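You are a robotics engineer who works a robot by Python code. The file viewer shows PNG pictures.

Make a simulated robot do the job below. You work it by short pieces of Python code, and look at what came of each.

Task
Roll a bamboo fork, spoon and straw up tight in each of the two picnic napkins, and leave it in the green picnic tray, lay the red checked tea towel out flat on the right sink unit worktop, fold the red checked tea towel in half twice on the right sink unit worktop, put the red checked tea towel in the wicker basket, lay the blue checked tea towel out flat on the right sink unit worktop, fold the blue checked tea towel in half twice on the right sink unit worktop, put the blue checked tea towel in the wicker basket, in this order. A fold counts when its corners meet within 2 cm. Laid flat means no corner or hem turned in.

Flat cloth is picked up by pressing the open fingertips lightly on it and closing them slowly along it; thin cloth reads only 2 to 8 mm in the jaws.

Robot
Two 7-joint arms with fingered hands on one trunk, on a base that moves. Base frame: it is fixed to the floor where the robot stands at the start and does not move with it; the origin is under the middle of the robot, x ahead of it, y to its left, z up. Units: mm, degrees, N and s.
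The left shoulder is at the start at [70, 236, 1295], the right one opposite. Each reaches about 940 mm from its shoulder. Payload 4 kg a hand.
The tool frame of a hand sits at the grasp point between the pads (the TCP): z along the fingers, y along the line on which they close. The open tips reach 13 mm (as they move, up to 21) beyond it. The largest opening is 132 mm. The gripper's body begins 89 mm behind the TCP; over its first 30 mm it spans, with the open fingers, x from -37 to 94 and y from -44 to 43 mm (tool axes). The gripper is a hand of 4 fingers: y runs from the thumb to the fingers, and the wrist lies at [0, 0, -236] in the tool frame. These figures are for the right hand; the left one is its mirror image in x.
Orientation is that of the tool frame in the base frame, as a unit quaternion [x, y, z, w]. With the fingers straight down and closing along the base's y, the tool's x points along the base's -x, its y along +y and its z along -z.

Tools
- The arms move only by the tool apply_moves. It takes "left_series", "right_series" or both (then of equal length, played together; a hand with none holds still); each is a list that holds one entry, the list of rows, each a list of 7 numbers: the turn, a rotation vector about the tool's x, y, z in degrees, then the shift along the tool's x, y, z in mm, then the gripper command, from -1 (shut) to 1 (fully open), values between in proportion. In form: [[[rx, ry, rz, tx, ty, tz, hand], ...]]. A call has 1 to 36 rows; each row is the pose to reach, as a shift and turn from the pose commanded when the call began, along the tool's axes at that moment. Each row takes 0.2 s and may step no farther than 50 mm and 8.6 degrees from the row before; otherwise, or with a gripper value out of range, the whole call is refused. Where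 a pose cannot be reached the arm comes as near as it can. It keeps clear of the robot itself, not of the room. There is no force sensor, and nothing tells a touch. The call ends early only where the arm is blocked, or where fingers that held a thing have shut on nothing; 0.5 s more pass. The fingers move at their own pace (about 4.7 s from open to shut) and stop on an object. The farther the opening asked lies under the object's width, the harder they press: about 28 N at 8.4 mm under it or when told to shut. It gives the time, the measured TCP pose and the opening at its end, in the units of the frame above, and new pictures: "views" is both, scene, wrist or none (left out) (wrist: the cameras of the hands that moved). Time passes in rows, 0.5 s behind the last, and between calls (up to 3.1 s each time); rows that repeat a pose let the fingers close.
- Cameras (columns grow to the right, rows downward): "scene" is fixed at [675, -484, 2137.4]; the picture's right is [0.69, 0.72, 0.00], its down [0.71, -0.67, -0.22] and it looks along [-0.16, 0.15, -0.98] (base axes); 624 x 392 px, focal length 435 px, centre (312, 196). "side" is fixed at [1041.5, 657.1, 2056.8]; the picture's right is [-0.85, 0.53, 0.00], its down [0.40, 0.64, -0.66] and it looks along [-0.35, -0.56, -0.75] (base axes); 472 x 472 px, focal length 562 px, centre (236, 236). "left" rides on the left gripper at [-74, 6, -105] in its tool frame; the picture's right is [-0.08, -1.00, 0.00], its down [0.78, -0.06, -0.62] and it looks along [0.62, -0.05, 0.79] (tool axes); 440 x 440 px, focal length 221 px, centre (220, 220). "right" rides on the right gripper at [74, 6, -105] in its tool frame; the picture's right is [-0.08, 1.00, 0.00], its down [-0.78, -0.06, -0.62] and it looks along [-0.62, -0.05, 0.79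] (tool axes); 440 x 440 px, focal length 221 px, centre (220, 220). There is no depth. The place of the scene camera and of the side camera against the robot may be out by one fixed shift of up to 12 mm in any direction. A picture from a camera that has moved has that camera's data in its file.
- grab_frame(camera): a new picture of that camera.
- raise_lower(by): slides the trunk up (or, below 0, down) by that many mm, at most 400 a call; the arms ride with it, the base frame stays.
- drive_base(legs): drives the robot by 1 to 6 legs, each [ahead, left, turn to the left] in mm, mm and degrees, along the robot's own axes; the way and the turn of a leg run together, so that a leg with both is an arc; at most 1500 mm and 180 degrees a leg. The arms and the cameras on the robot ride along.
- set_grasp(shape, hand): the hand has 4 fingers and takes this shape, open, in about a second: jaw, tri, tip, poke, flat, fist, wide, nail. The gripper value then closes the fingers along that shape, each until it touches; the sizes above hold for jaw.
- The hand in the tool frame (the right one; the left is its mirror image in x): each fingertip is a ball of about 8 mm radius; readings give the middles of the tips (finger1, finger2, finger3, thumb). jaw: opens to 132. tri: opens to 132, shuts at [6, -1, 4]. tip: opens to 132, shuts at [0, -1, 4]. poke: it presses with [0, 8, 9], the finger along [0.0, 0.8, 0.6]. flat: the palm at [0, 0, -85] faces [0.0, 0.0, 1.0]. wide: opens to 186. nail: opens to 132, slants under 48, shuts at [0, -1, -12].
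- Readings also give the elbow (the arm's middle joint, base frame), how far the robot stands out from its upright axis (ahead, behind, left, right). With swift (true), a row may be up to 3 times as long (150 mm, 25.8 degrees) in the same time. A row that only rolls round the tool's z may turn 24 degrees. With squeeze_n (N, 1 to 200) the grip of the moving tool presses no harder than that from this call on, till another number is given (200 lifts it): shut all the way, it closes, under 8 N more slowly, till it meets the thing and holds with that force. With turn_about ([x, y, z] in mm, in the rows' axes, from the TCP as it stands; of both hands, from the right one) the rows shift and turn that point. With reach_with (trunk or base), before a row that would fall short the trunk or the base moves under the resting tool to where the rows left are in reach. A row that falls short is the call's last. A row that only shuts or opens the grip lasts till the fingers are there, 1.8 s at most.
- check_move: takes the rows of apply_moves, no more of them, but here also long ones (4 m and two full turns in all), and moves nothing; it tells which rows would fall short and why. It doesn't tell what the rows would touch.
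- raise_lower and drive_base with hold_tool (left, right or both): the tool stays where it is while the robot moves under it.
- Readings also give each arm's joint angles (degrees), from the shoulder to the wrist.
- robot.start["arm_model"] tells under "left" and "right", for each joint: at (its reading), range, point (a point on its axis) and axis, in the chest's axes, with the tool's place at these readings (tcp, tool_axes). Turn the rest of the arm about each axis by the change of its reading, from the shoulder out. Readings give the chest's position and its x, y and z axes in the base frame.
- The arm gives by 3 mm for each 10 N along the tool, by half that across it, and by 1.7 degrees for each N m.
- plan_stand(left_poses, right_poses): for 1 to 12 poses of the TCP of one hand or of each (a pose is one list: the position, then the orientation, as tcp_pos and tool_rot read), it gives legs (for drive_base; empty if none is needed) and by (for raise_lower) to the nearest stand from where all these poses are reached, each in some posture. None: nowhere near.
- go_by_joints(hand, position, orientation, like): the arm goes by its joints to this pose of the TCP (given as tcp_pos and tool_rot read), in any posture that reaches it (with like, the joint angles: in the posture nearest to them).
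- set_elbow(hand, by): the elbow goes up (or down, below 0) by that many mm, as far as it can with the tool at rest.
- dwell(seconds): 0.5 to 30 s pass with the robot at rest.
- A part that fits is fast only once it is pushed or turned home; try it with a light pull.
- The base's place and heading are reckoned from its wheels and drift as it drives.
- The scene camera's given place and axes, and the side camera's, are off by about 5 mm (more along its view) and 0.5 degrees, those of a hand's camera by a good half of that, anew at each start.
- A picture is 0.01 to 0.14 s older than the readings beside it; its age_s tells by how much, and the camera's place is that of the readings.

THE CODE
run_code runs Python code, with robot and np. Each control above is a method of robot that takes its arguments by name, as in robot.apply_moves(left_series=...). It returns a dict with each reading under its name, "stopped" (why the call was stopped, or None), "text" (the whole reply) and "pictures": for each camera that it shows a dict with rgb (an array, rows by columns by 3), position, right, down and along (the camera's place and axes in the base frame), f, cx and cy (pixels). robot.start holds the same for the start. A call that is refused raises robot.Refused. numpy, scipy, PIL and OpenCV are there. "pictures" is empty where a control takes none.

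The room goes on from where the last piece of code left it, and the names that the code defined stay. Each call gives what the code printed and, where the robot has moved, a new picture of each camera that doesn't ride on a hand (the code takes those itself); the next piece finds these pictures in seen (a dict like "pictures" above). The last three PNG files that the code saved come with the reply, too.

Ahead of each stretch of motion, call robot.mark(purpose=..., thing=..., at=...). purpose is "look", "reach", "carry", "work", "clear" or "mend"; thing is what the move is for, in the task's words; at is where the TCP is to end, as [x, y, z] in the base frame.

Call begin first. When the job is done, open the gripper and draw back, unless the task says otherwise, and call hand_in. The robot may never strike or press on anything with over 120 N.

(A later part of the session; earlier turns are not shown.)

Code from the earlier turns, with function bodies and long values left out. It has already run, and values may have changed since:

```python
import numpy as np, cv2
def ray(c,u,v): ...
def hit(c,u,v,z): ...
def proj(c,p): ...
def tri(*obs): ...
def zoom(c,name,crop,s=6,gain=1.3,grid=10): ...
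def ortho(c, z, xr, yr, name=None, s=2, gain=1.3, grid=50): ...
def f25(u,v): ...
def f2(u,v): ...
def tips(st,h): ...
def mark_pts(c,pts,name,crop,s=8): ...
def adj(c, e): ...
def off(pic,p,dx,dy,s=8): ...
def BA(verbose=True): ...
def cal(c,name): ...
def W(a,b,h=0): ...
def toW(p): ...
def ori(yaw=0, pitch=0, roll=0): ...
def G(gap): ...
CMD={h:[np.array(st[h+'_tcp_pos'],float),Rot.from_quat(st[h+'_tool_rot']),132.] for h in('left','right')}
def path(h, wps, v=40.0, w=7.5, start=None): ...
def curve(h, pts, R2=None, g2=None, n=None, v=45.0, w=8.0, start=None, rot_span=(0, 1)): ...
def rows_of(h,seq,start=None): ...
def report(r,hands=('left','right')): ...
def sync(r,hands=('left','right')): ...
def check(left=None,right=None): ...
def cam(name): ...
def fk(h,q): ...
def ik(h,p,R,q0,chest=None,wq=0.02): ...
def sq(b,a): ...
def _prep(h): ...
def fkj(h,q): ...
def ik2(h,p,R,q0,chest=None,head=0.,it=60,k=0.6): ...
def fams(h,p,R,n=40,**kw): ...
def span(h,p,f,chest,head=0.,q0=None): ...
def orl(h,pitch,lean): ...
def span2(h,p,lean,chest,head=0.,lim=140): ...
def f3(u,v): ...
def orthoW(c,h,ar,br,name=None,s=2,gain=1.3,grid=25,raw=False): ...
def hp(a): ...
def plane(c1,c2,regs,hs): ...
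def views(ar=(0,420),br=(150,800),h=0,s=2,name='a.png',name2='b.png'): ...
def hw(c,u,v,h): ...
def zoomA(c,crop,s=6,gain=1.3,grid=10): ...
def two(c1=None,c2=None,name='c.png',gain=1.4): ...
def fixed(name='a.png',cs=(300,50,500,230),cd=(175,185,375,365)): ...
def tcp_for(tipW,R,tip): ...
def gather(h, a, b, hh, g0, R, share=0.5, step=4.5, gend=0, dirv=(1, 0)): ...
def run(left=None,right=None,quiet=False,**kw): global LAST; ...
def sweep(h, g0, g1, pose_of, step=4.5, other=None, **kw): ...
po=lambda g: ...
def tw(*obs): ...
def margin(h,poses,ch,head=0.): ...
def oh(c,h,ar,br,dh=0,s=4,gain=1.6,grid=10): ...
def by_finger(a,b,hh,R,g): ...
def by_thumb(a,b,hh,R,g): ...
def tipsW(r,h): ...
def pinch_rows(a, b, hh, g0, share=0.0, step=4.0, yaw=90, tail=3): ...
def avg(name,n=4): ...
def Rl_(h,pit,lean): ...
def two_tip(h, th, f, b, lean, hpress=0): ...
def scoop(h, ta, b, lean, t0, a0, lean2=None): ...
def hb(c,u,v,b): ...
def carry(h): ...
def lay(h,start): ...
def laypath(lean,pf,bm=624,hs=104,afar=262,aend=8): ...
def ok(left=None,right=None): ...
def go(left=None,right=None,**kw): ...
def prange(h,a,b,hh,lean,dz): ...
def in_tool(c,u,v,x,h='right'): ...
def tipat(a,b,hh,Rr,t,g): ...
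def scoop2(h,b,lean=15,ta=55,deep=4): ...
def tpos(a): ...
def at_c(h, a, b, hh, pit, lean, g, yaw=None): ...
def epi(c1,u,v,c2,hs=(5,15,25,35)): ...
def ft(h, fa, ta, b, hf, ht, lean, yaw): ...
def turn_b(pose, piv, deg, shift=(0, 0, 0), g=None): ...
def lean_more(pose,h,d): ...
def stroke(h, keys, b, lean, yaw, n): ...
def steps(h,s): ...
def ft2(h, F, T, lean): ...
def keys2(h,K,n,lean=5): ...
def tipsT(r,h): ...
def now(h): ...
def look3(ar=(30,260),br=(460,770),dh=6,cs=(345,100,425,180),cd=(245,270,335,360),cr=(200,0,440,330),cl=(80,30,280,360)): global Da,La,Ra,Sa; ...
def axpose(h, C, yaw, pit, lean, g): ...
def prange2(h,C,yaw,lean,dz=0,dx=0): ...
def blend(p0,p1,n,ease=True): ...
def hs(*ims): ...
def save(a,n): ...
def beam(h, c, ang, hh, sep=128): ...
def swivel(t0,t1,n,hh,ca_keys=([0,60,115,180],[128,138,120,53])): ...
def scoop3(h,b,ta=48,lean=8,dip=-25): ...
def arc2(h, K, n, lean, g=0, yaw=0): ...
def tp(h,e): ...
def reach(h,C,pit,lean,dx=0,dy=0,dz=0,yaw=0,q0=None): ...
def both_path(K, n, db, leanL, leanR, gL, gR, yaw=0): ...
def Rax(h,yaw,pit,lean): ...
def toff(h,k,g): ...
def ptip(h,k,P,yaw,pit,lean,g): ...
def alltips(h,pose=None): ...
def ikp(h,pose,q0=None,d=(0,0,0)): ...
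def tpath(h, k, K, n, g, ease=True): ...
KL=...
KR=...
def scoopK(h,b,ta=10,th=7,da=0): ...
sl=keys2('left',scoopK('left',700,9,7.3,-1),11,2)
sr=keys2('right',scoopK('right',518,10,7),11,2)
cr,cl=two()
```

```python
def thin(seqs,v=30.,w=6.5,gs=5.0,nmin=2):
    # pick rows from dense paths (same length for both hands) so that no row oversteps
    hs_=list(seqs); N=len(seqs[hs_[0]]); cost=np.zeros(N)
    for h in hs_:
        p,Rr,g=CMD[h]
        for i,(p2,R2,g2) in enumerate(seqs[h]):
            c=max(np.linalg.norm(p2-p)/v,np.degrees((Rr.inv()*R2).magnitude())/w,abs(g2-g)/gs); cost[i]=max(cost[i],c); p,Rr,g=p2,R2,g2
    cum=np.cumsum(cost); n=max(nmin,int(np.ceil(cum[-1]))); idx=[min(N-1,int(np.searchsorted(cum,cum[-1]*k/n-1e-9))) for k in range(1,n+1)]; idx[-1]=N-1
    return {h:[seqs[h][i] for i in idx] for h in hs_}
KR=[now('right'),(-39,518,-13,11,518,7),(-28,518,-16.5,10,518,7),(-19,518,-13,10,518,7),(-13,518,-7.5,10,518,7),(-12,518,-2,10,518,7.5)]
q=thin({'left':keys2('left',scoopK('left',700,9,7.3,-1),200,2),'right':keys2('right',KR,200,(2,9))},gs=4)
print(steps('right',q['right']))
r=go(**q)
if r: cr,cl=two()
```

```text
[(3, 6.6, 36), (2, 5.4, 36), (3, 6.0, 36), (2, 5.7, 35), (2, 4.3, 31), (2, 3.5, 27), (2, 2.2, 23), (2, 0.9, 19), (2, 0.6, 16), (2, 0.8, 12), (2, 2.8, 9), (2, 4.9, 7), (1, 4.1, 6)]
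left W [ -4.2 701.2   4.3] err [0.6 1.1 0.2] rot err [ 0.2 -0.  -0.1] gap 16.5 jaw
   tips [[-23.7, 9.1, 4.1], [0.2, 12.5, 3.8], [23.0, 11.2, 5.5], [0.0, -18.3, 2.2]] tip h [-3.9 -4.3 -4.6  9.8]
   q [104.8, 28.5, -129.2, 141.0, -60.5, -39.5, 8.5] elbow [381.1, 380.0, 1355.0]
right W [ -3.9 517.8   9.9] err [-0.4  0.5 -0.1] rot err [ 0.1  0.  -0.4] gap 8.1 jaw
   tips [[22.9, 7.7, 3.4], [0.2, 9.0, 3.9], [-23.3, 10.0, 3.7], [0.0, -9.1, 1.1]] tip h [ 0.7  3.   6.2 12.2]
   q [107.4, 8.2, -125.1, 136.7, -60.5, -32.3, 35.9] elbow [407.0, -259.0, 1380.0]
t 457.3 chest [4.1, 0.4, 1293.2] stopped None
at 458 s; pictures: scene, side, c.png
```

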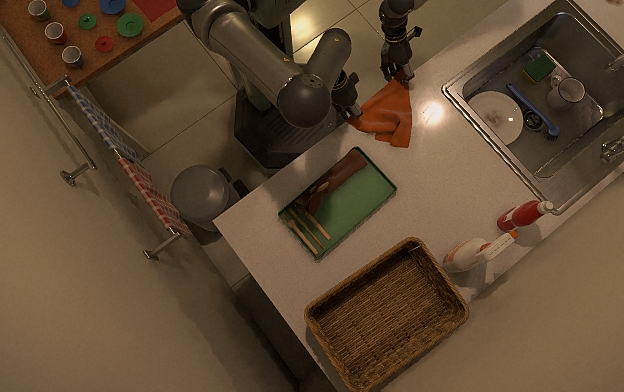

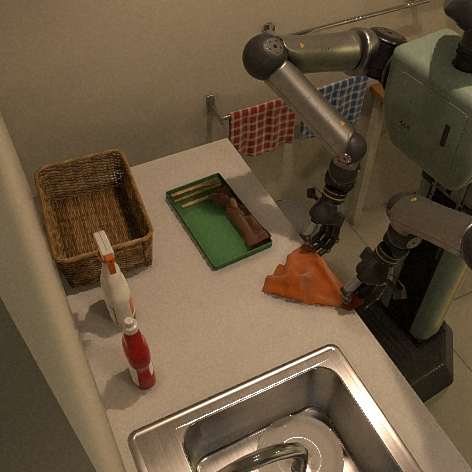

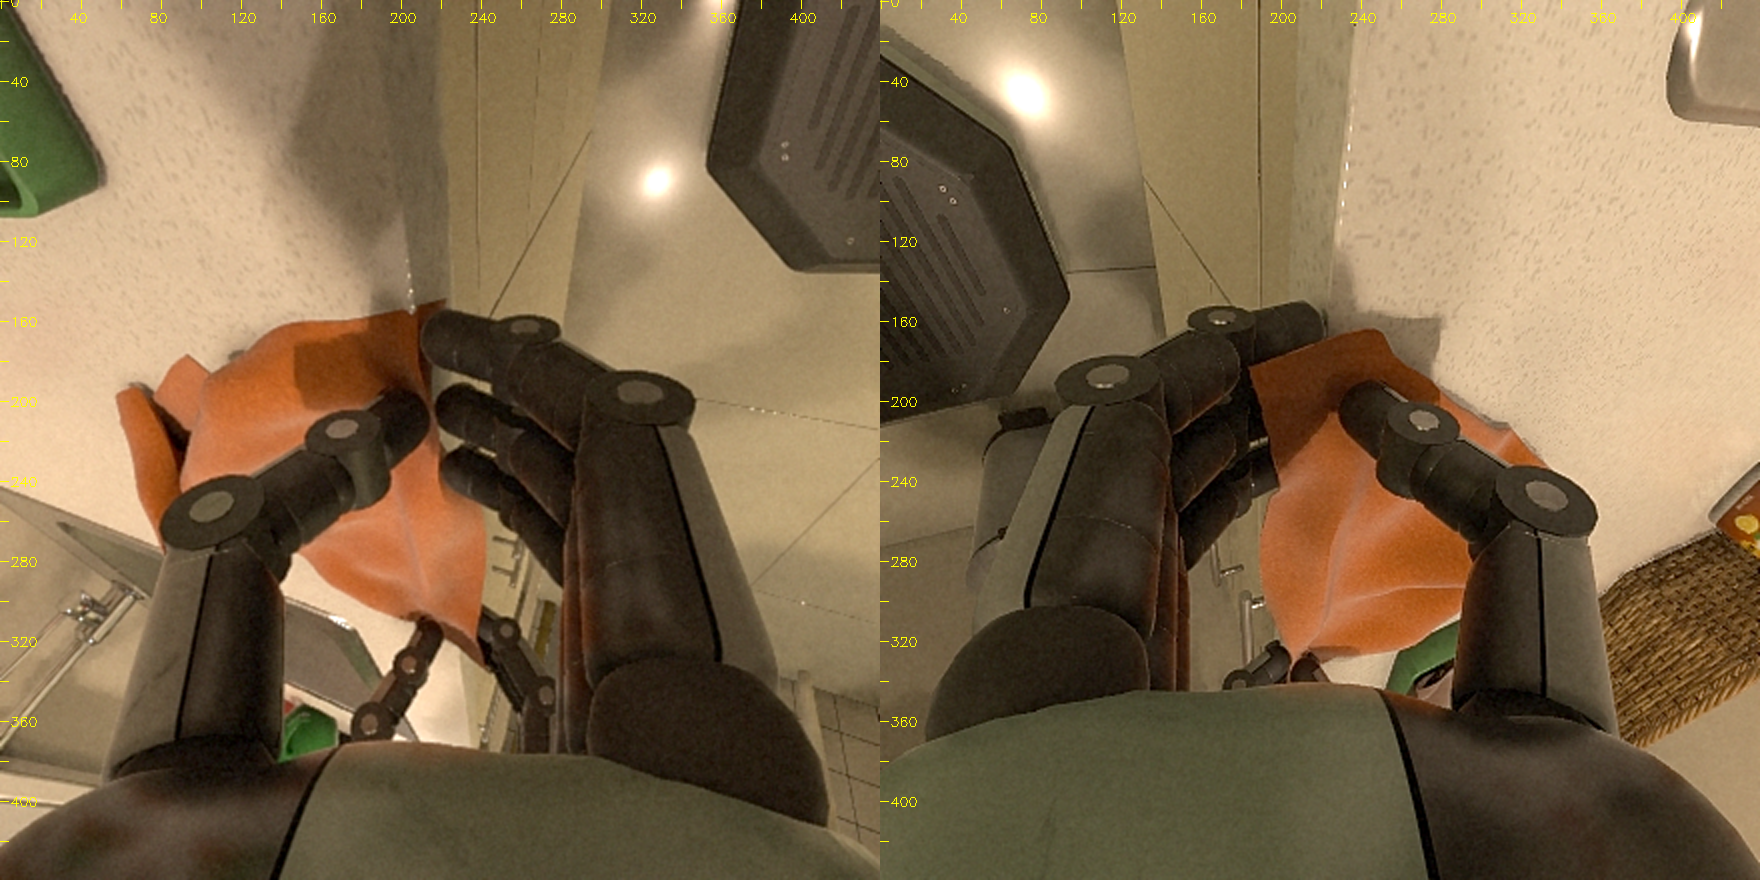

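```python
pl=axpose('left',(-5,700,7),0,-25,2,0)
sl=blend(CMD['left'],pl,4)+[pl]*3
sr=thin({'right':keys2('right',[now('right'),(-24,518,-6,10,518,7),(-38,518,-9,10,518,7)],60,(9,7))})['right']
r=go(left=sl,right=sr,squeeze_n=10)
cr,cl=two()
```

```text
left W [ -7.6 700.8   8.1] err [ 0.2  0.6 -0.6] rot err [-0.3  0.1 -0.2] gap 1.1 jaw
   tips [[-22.9, 0.9, 2.9], [0.6, 7.9, 5.9], [22.8, 1.0, 2.3], [0.5, -7.5, 0.5]] tip h [ 4.3 -0.5  6.4 10.8]
   q [103.6, 28.9, -127.3, 142.1, -63.4, -40.5, 10.3] elbow [382.1, 382.2, 1349.2]
right W [-16.5 518.3   6.6] err [-0.2  0.8  0.1] rot err [ 0.3  0.1 -0.3] gap 33.0 jaw
   tips [[23.4, 24.6, 4.7], [-0.4, 24.0, 4.1], [-23.2, 24.2, 5.3], [-0.5, -26.7, 3.4]] tip h [-8.  -4.5 -3.1 11.6]
   q [107.1, 7.6, -123.8, 135.9, -60.8, -27.4, 36.5] elbow [407.0, -256.1, 1378.9]
t 460.6 chest [4.0, 0.7, 1293.4] stopped None
at 461 s; pictures: scene, side, c.png
```

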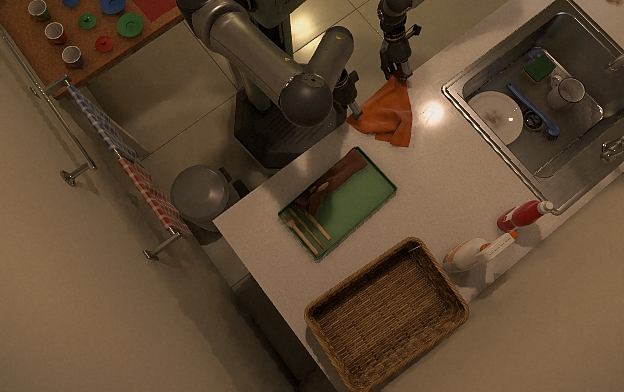

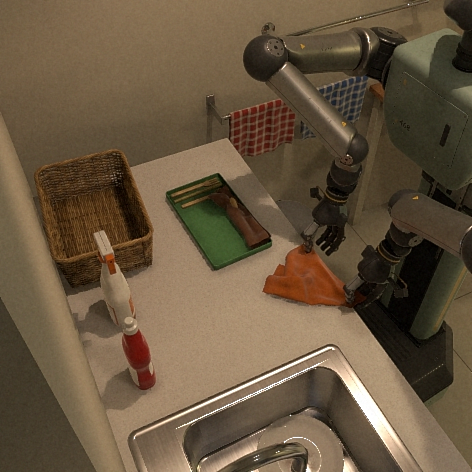

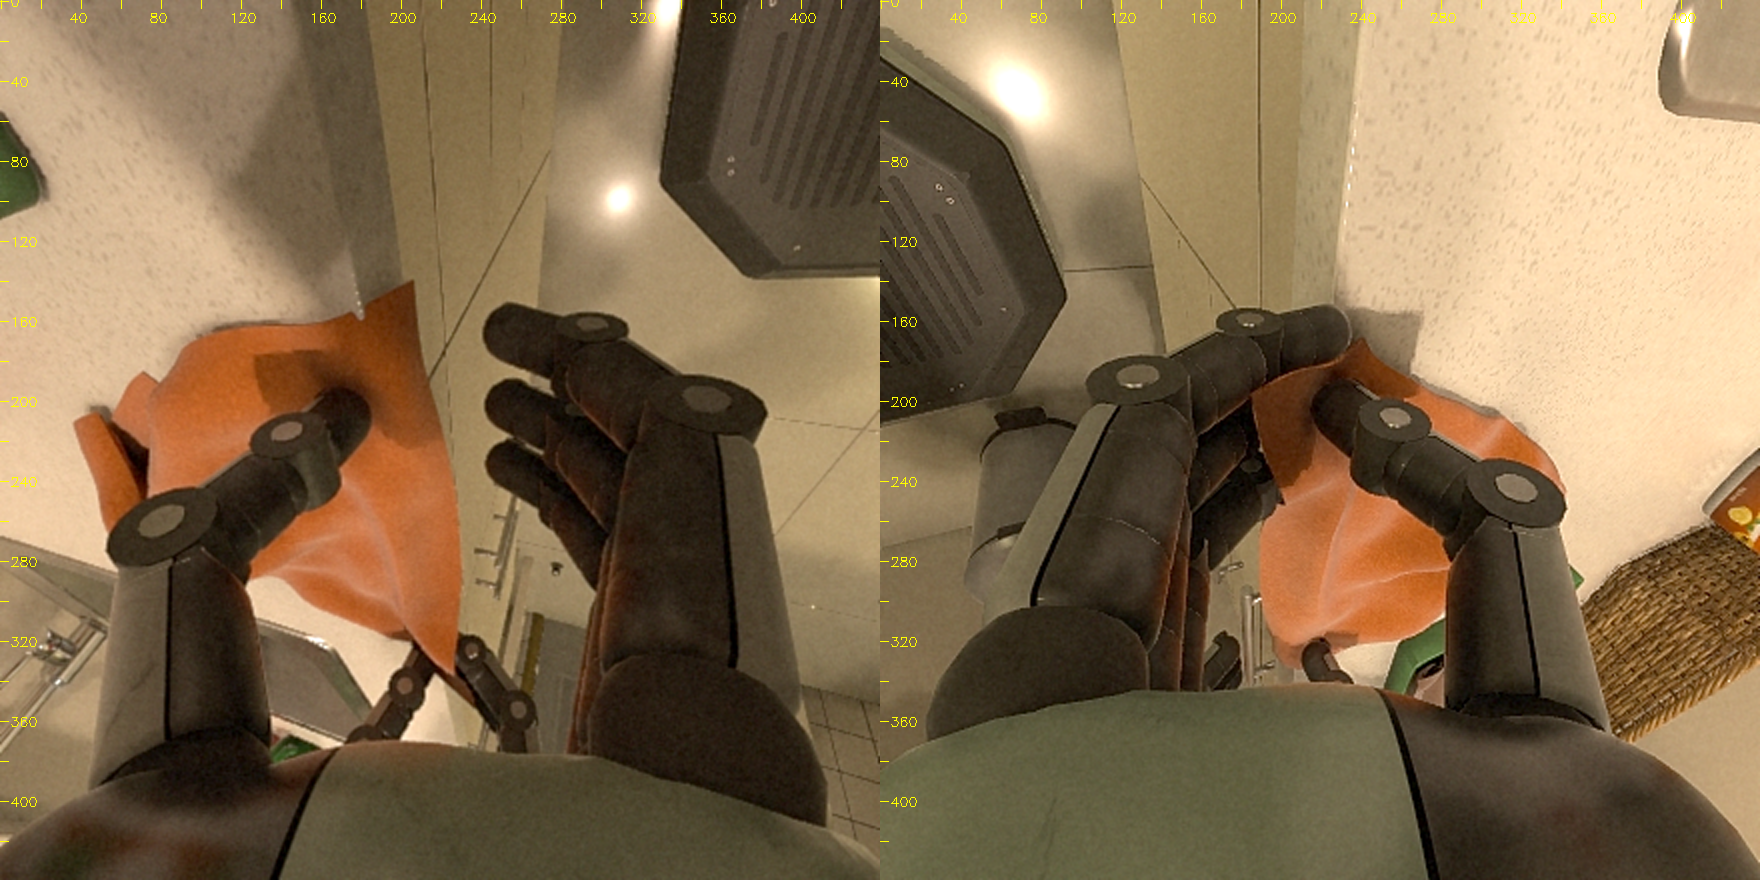

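```python
ca=avg('right'); cb=avg('left')
save(hs(zoomA(ca,(140,120,280,340),4,1.8,20),zoomA(cb,(160,270,240,360),880/90,1.5,10)),'a.png')
c=cal(ca,'right')
for hh in(0,-5,-10,-15,-20): print(hh,hw(c,206,140,hh+3.5),hw(c,212,190,hh+3.5),hw(c,222,225,hh+3.5))
print(hw(c,181,156,3.5+1))
```

```text
0 [-14.1 478.1   3.5] [-13.9 507.8   3.5] [-17.7 535.9   3.5]
-5 [-12.  480.7  -1.5] [-11.7 512.   -1.5] [-15.8 541.6  -1.5]
-10 [ -9.9 483.2  -6.5] [ -9.6 516.1  -6.5] [-13.8 547.2  -6.5]
-15 [ -7.8 485.7 -11.5] [ -7.4 520.2 -11.5] [-11.9 552.8 -11.5]
-20 [ -5.6 488.2 -16.5] [ -5.3 524.3 -16.5] [-10.  558.4 -16.5]
[  0.5 487.3   4.5]
at 463 s; pictures: a.png
```

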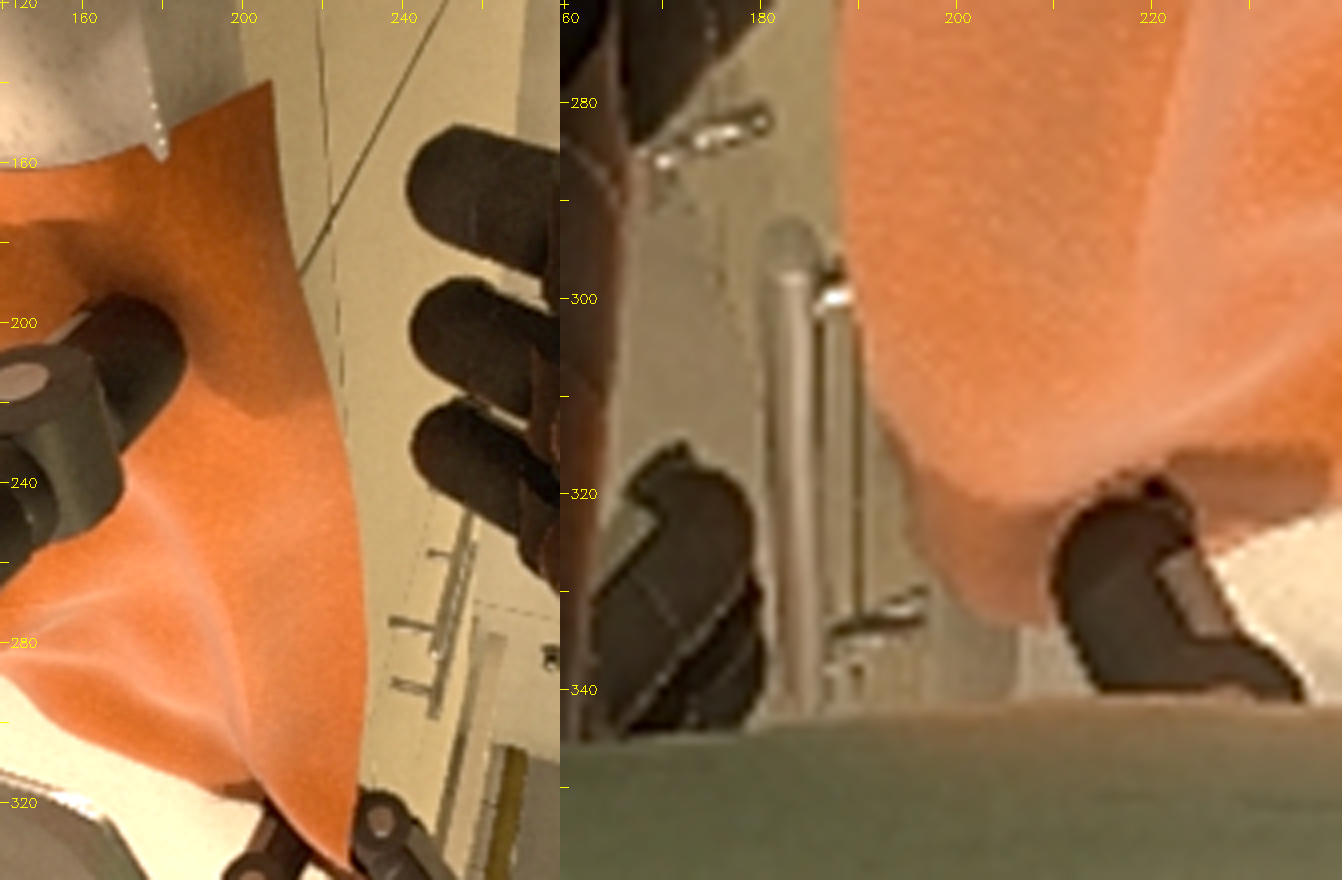

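```python
robot.mark(purpose='mend',thing='orange picnic napkin',at=[float(x) for x in W(-2,520,8)])
KR=[now('right'),(-40,532,-4,9,532,17),(-39,572,-9,11,572,18),(-27,579,-15,18,579,14),(-14,577,-11,20,577,14),(-10.5,562,-2,15,562,14),(-10,522,1,11,522,14)]
sr=keys2('right',KR,200,(7,7))
pl=axpose('left',(-10,700,26),0,-22,3,0)
sl=blend(CMD['left'],pl,70); sl+=[pl]*130
q=thin({'left':sl,'right':sr},v=14,gs=4.5)
print(steps('right',q['right']))
r=go(**q)
if r: cr,cl=two()
```

```text
[(13, 4.4, 35), (14, 1.5, 36), (14, 1.6, 37), (13, 1.8, 38), (12, 3.5, 38), (5, 2.7, 33), (3, 1.6, 29), (3, 0.7, 25), (3, 1.2, 21), (5, 1.7, 16), (8, 1.9, 12), (13, 1.0, 9), (15, 0.3, 8), (12, 0.6, 7)]
left W [-12.8 700.8  28.1] err [-0.2  0.6  0.3] rot err [-0.1 -0.  -0.2] gap 0.0 jaw
   tips [[-22.3, -3.1, 3.8], [0.5, 9.1, 8.3], [22.8, -2.4, 2.7], [-0.1, -4.1, 1.5]] tip h [24.6 17.  27.6 28.2]
   q [107.2, 31.8, -124.8, 143.9, -63.4, -33.1, 9.0] elbow [369.9, 396.9, 1366.8]
right W [ -3.2 521.6  14. ] err [-0.6  0.2 -0.4] rot err [-0.1 -0.  -0.2] gap 7.0 jaw
   tips [[22.7, 11.2, 5.2], [0.6, 11.6, 5.2], [-23.1, 10.3, 4.3], [-0.1, -12.6, 3.0]] tip h [ 1.6  3.7  7.6 17.7]
   q [108.3, -4.9, -126.6, 137.7, -70.7, -37.4, 54.5] elbow [401.9, -181.0, 1382.9]
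t 466.9 chest [4.0, 1.0, 1292.7] stopped None
at 467 s; pictures: scene, side, c.png
```

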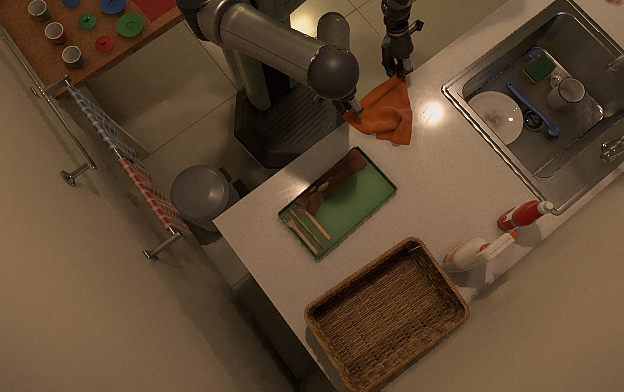

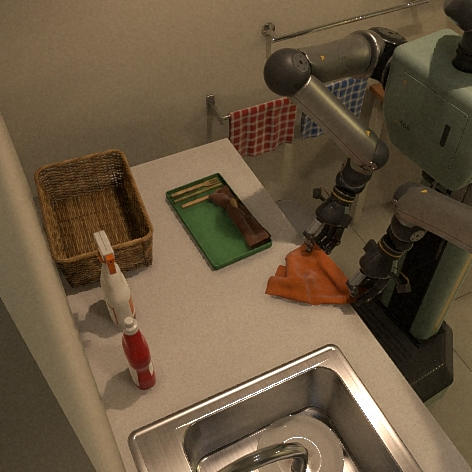

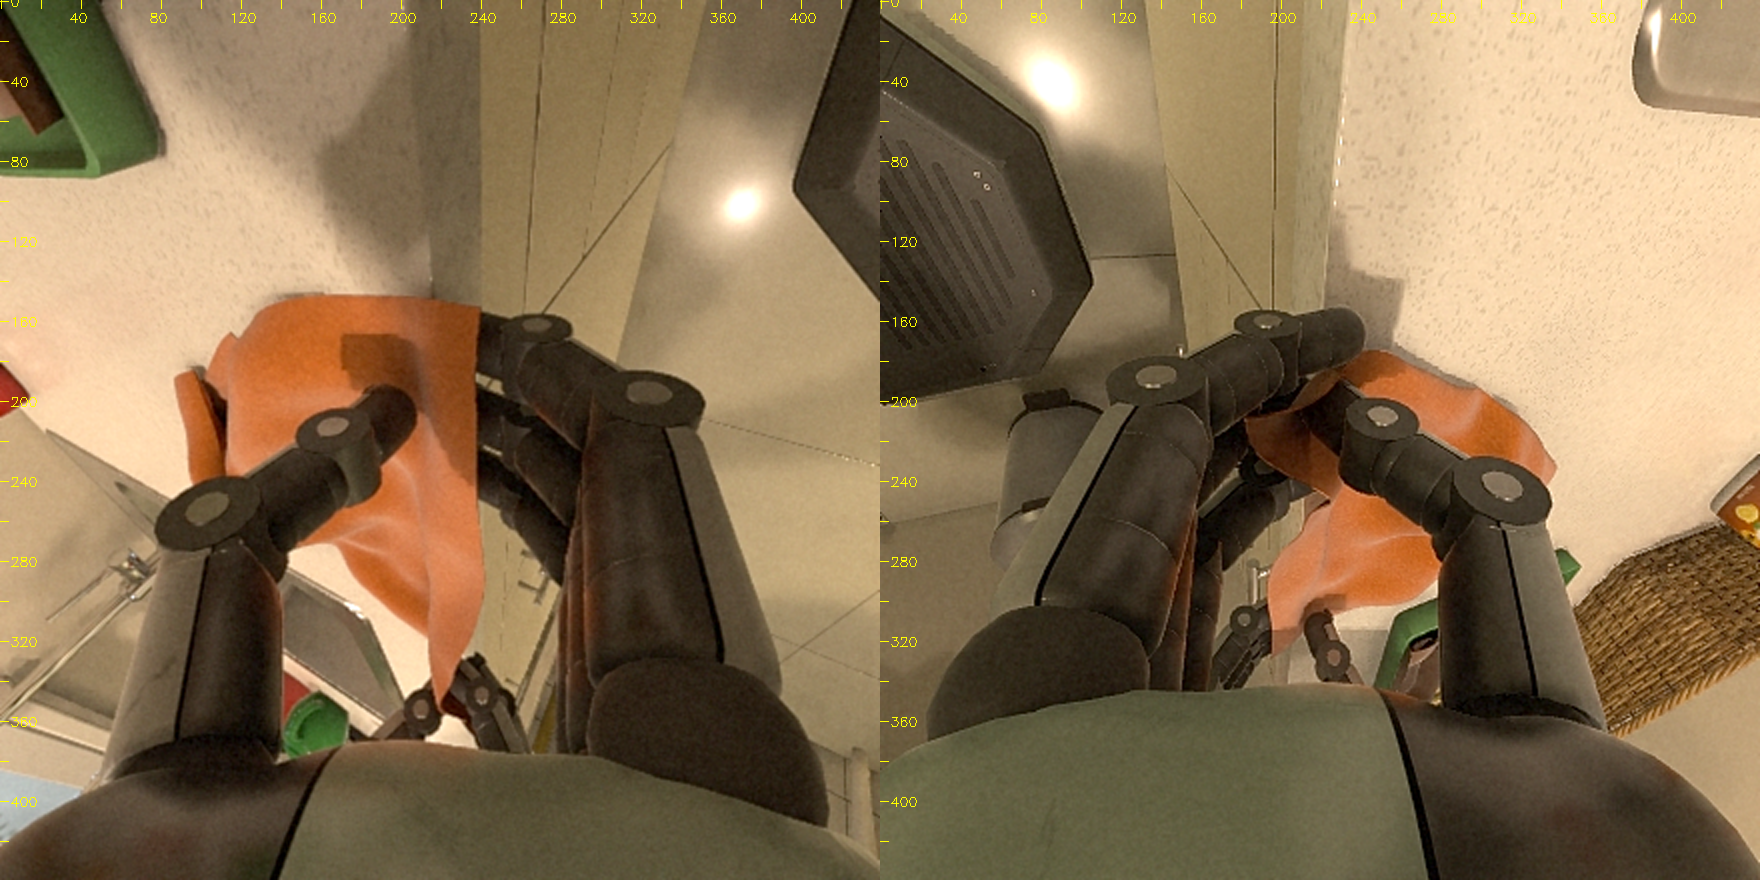

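```python
robot.mark(purpose='carry',thing='orange picnic napkin',at=[float(x) for x in W(-45,520,235)])
pr=axpose('right',(4,521,12),0,-24,5,0)
sr=blend(CMD['right'],pr,3)+[pr]*3
r=go(right=sr,squeeze_n=10,quiet=True)
sl=arc2('left',[(-10,700,26,-22),(-8,702,90,-15),(-20,705,170,-5),(-48,706,225,0)],11,3,0)
sr=arc2('right',[(4,521,12,-24),(0,520,85,-15),(-20,519,170,-5),(-48,518,225,0)],11,5,0)
r=go(left=sl,right=sr)
if r:
    cr,cl=two(); S,D=fixed(cs=(300,0,480,180),cd=(230,170,410,350))
```

```text
left W [-49.6 706.1 228.9] err [-0.6 -0.2  1.4] rot err [ 0.1 -0.   0.3] gap 0.0 jaw
   tips [[-22.3, -3.1, 3.8], [0.5, 9.1, 8.3], [23.5, -1.0, 4.3], [-0.1, -4.1, 1.5]] tip h [223.9 220.6 225.8 227.4]
   q [135.9, 41.9, -106.3, 138.6, -70.7, 33.1, 2.5] elbow [270.1, 445.2, 1487.0]
right W [-50.2 518.1 233.6] err [-1.2  0.5  0.6] rot err [ 0.1 -0.3 -0.3] gap 0.0 jaw
   tips [[22.9, 2.1, 3.2], [-0.4, 8.6, 7.9], [-23.0, 0.3, 3.6], [-0.2, -5.8, 4.3]] tip h [228.3 225.7 232.1 229.4]
   q [132.6, 25.7, -98.4, 134.8, -63.4, 31.3, 31.0] elbow [313.0, -358.0, 1511.0]
t 471.7 chest [3.0, 0.5, 1293.2] stopped None
at 473 s; pictures: scene, side, c.png, a.png
```

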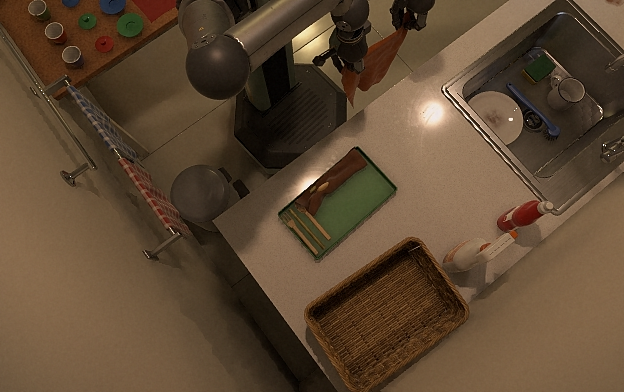

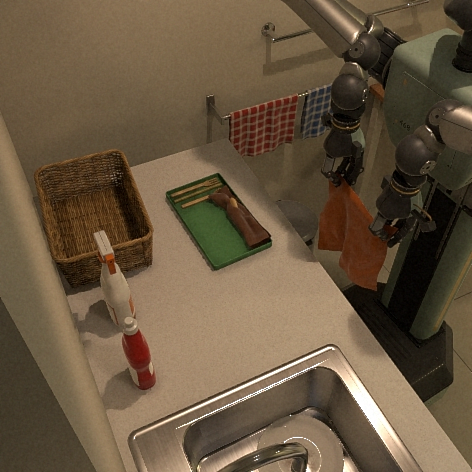

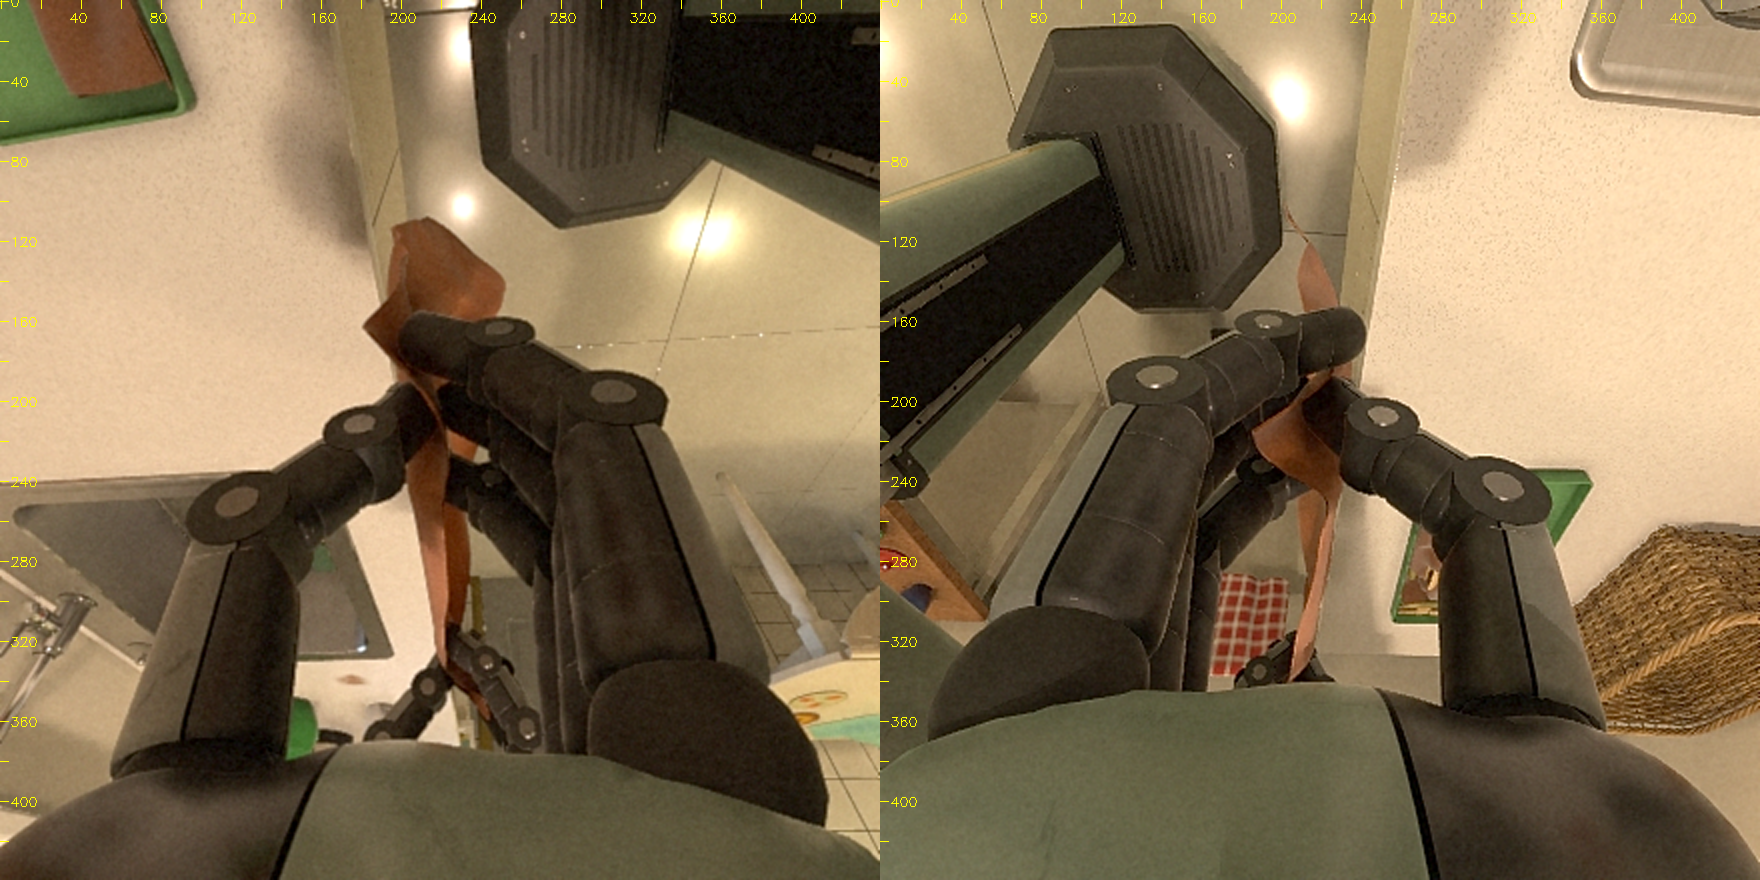

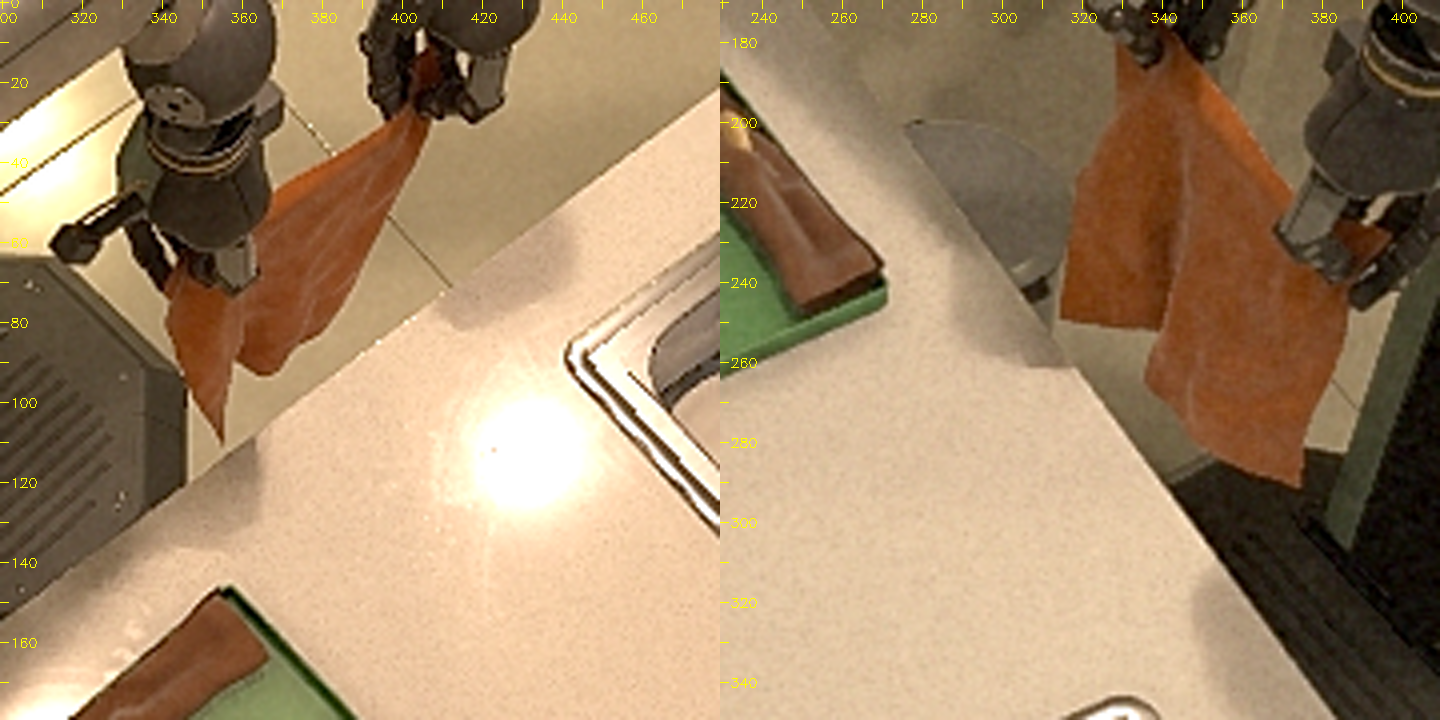

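```python
robot.mark(purpose='carry',thing='orange picnic napkin',at=[float(x) for x in W(232,524,24)])
K=np.array([(-48,0,225,0),(-52,2,150,0),(-40,4,100,0),(5,5,82,2),(55,6,58,4),(120,6,32,5),(190,6,24,4),(232,6,22,2)],float)
sl=arc2('left',K+[0,706,0,0]+np.outer(np.linspace(0,1,8)>0,[0,3,0,0]),24,3,0); sr=arc2('right',K+[0,518,0,0],24,5,0)
r=go(left=sl,right=sr)
if r:
    S,D=fixed(cs=(330,50,500,220),cd=(190,220,370,390))
```

```text
left W [231.1 712.8  25.8] err [-0.  -2.4  1.3] rot err [-0.4  0.4  0.3] gap 0.0 jaw
   tips [[-22.3, -3.1, 3.8], [0.5, 9.1, 8.3], [23.5, -1.0, 4.3], [-0.1, -4.1, 1.5]] tip h [20.5 17.9 22.9 24.1]
   q [103.6, 13.1, -127.4, 69.6, -60.0, 27.6, -37.1] elbow [409.1, 290.0, 1356.0]
right W [230.1 524.9  31.4] err [-1.1  1.3  1.4] rot err [-0.4 -0.2 -0.4] gap 0.0 jaw
   tips [[22.9, 2.1, 3.2], [-0.4, 8.6, 7.9], [-23.4, 0.9, 3.8], [-0.2, -5.8, 4.3]] tip h [26.2 23.9 29.8 26.9]
   q [105.6, 9.2, -127.4, 74.7, -54.7, 27.2, -15.5] elbow [409.0, -265.9, 1367.9]
t 478.7 chest [6.5, -0.0, 1292.9] stopped None
at 479 s; pictures: scene, side, a.png
```

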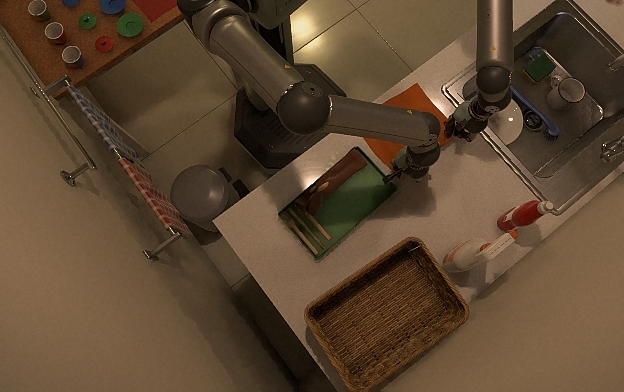

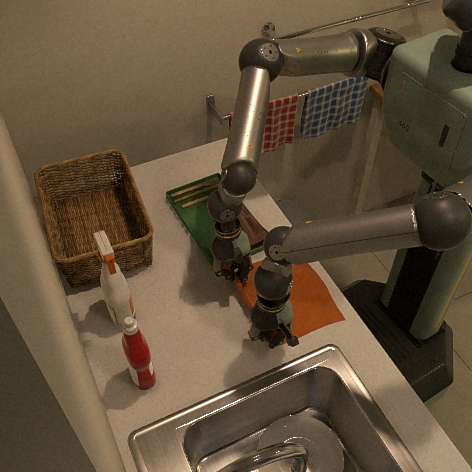

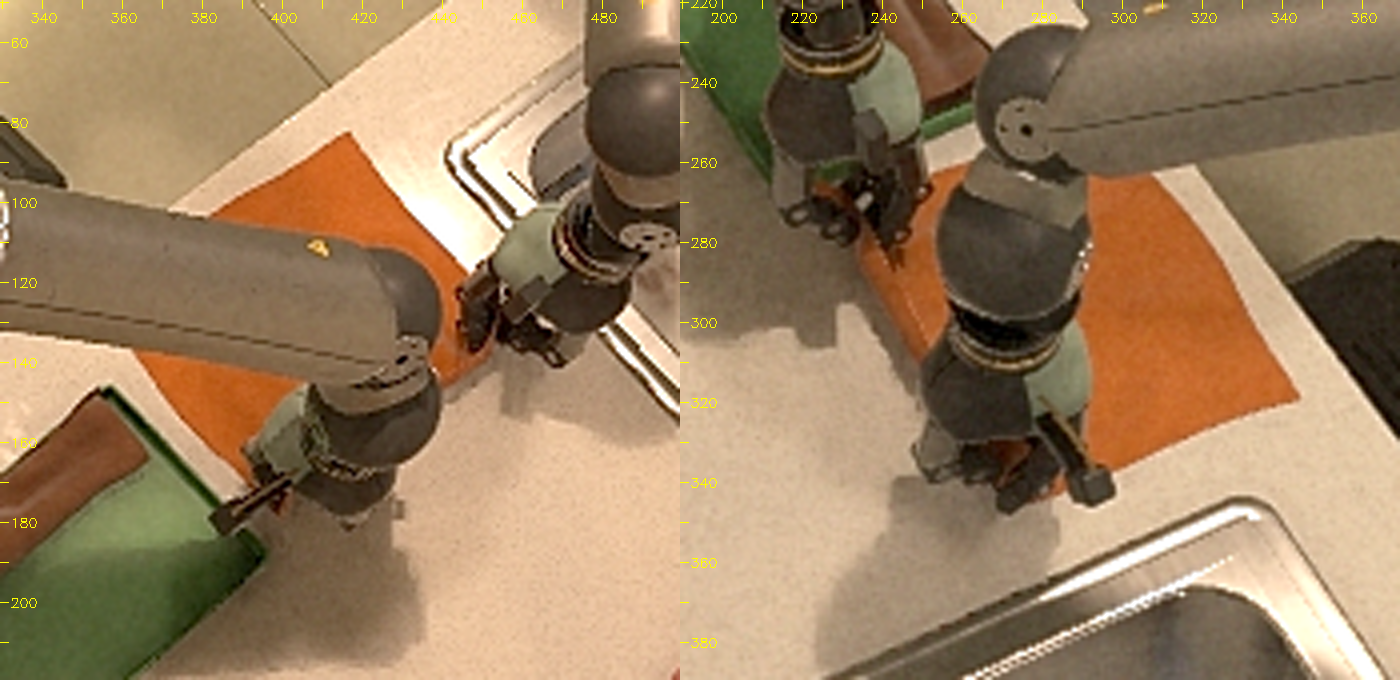

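```python
robot.mark(purpose='clear',thing='orange picnic napkin',at=[float(x) for x in W(240,524,70)])
q={}
for h,b,ln in(('left',712,3),('right',526,5)):
    q[h]=keys2(h,[now(h),(228,b,19,258,b,20),(236,b,15,278,b,20),(240,b,18,290,b,26),(228,b,45,284,b,53),(205,b,75,261,b,82)],150,ln)
q=thin(q,v=18,gs=5)
r=go(**q)
if r:
    Sa=cal(avg('scene'),'scene'); Da=cal(avg('side'),'side')
    save(hs(orthoW(Sa,3,(-30,320),(130,800),s=1.4,gain=1.7,grid=50),orthoW(Da,3,(-30,320),(130,800),s=1.4,gain=1.5,grid=50)),'a.png')
    cr,cl=two()
```

```text
left W [231.9 712.8  81.3] err [0.3 0.6 0.4] rot err [ 0.2 -0.1  0. ] gap 37.0 jaw
   tips [[-23.3, 27.6, 4.5], [0.1, 27.1, 5.2], [23.0, 27.0, 4.6], [0.2, -28.2, 3.9]] tip h [72.6 73.2 74.9 80.5]
   q [110.1, 19.9, -122.9, 82.8, -60.2, 17.9, -31.8] elbow [390.9, 329.1, 1392.1]
right W [230.6 526.   87.1] err [-1.   0.4  0.7] rot err [ 0.3 -0.  -0. ] gap 38.1 jaw
   tips [[23.1, 27.4, 4.4], [-0.2, 27.0, 4.3], [-22.7, 26.2, 5.4], [-0.7, -28.2, 3.1]] tip h [77.7 79.8 80.8 87.2]
   q [112.3, 13.4, -123.5, 86.1, -56.7, 18.0, -10.4] elbow [395.0, -291.1, 1408.1]
t 481.4 chest [5.2, 0.4, 1292.9] stopped None
at 481 s; pictures: scene, side, a.png, c.png
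```

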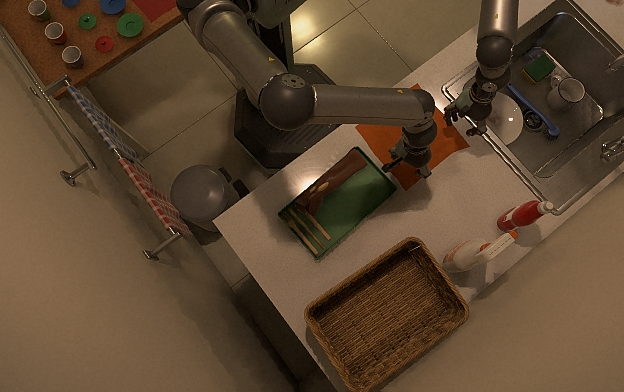

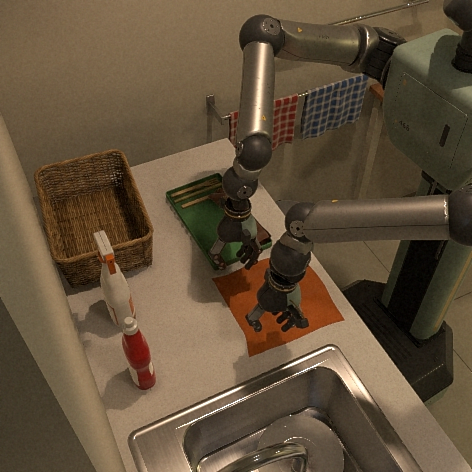

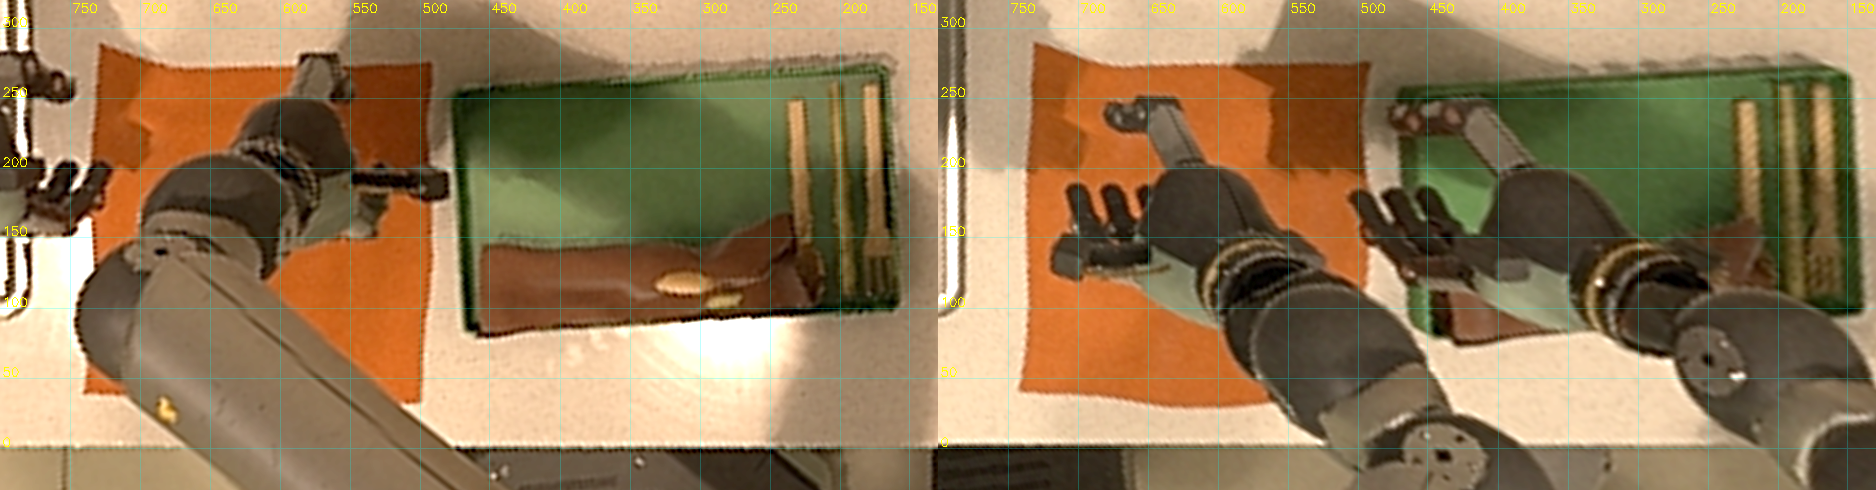

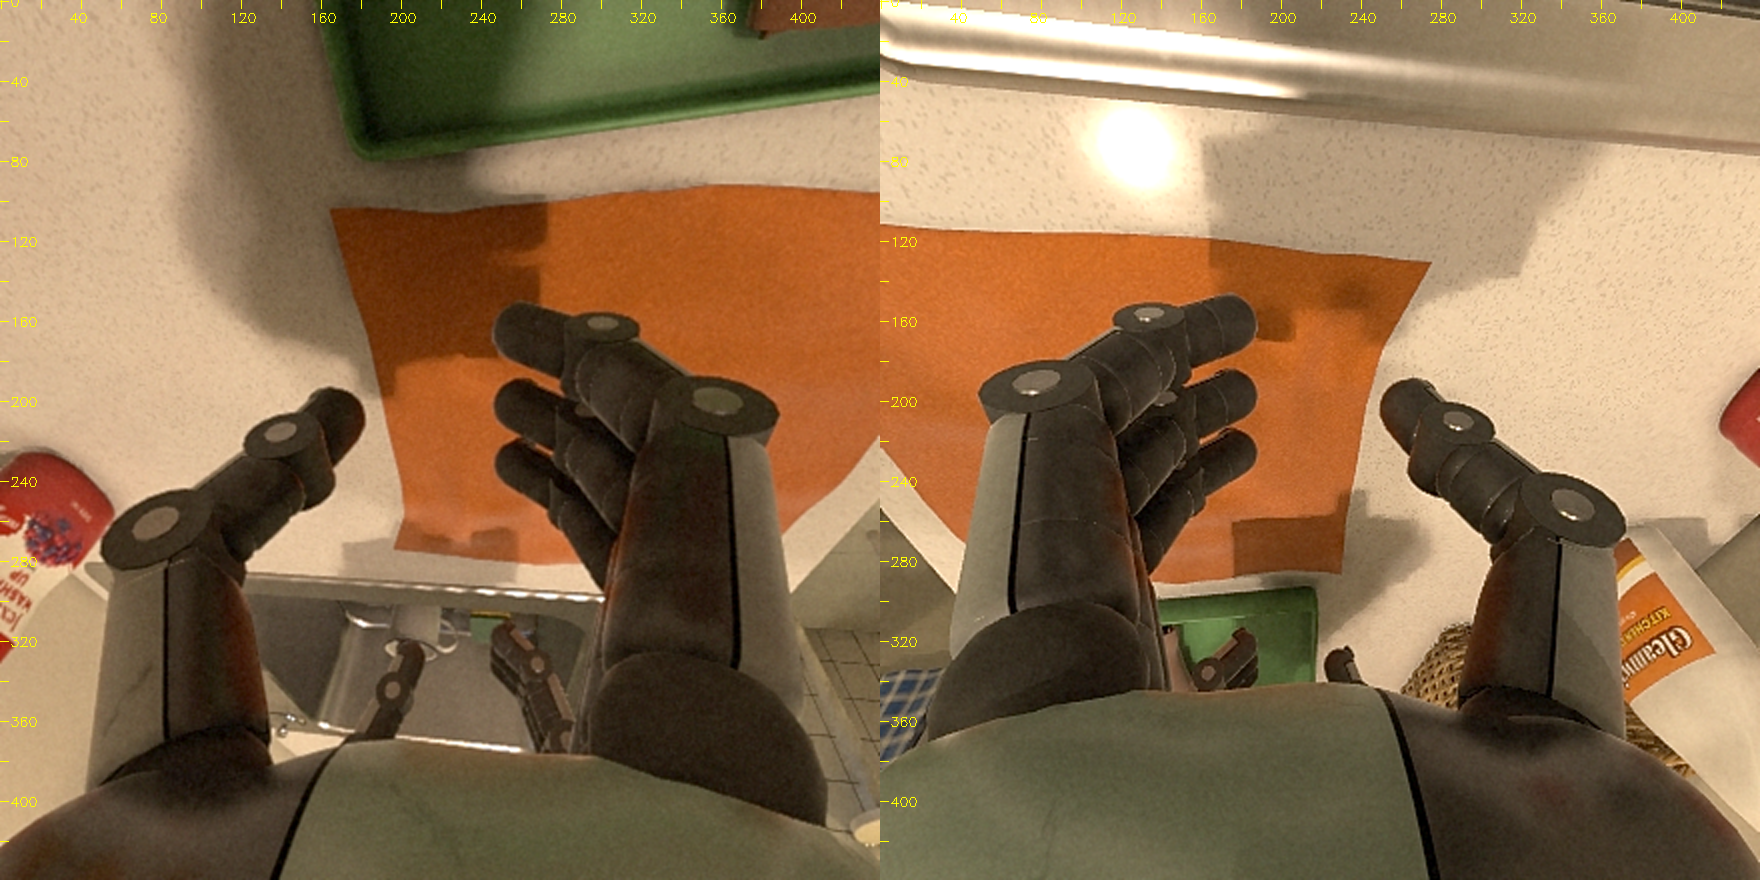

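```python
robot.mark(purpose='reach',thing='bamboo spoon',at=[float(x) for x in W(206,230,19)])
sr=curve('right',[W(215,430,120),W(208,240,110),W(208,231,62)],ori(3,0,0),24,n=14)
pl=axpose('left',(60,775,85),0,0,5,38)
sl=curve('left',[W(160,750,100),pl[0]],pl[1],38,n=len(sr))
r=go(left=sl,right=sr)
if r:
    ca=avg('right')
    save(hs(zoomA(ca,(0,0,440,440),2,1.6,20),oh(ca,'right',(90,290),(140,300),dh=8,s=4.4)),'a.png')
```

```text
left W [ 58.9 776.   87.9] err [-0.1  0.6  0.4] rot err [ 0.4  0.2 -0.1] gap 37.6 jaw
   tips [[-23.3, 27.6, 4.5], [0.1, 27.1, 5.2], [23.0, 27.0, 4.6], [-1.1, -28.5, 4.0]] tip h [81.1 82.5 85.2 84. ]
   q [118.9, 44.1, -124.7, 119.0, -63.3, 12.9, -23.7] elbow [313.1, 459.0, 1407.1]
right W [207.6 231.7  62.5] err [-0.4  0.7  0.5] rot err [-0.2 -0.1 -0. ] gap 22.0 jaw
   tips [[22.9, 19.4, 5.7], [-0.3, 19.5, 6.7], [-23.5, 21.0, 5.4], [0.5, -20.9, 4.8]] tip h [56.8 55.9 57.2 57.6]
   q [111.7, 47.7, -125.2, 91.9, -70.4, 13.7, 44.9] elbow [312.0, -475.0, 1370.1]
t 485.4 chest [4.7, -0.1, 1292.9] stopped None
at 485 s; pictures: scene, side, a.png
```

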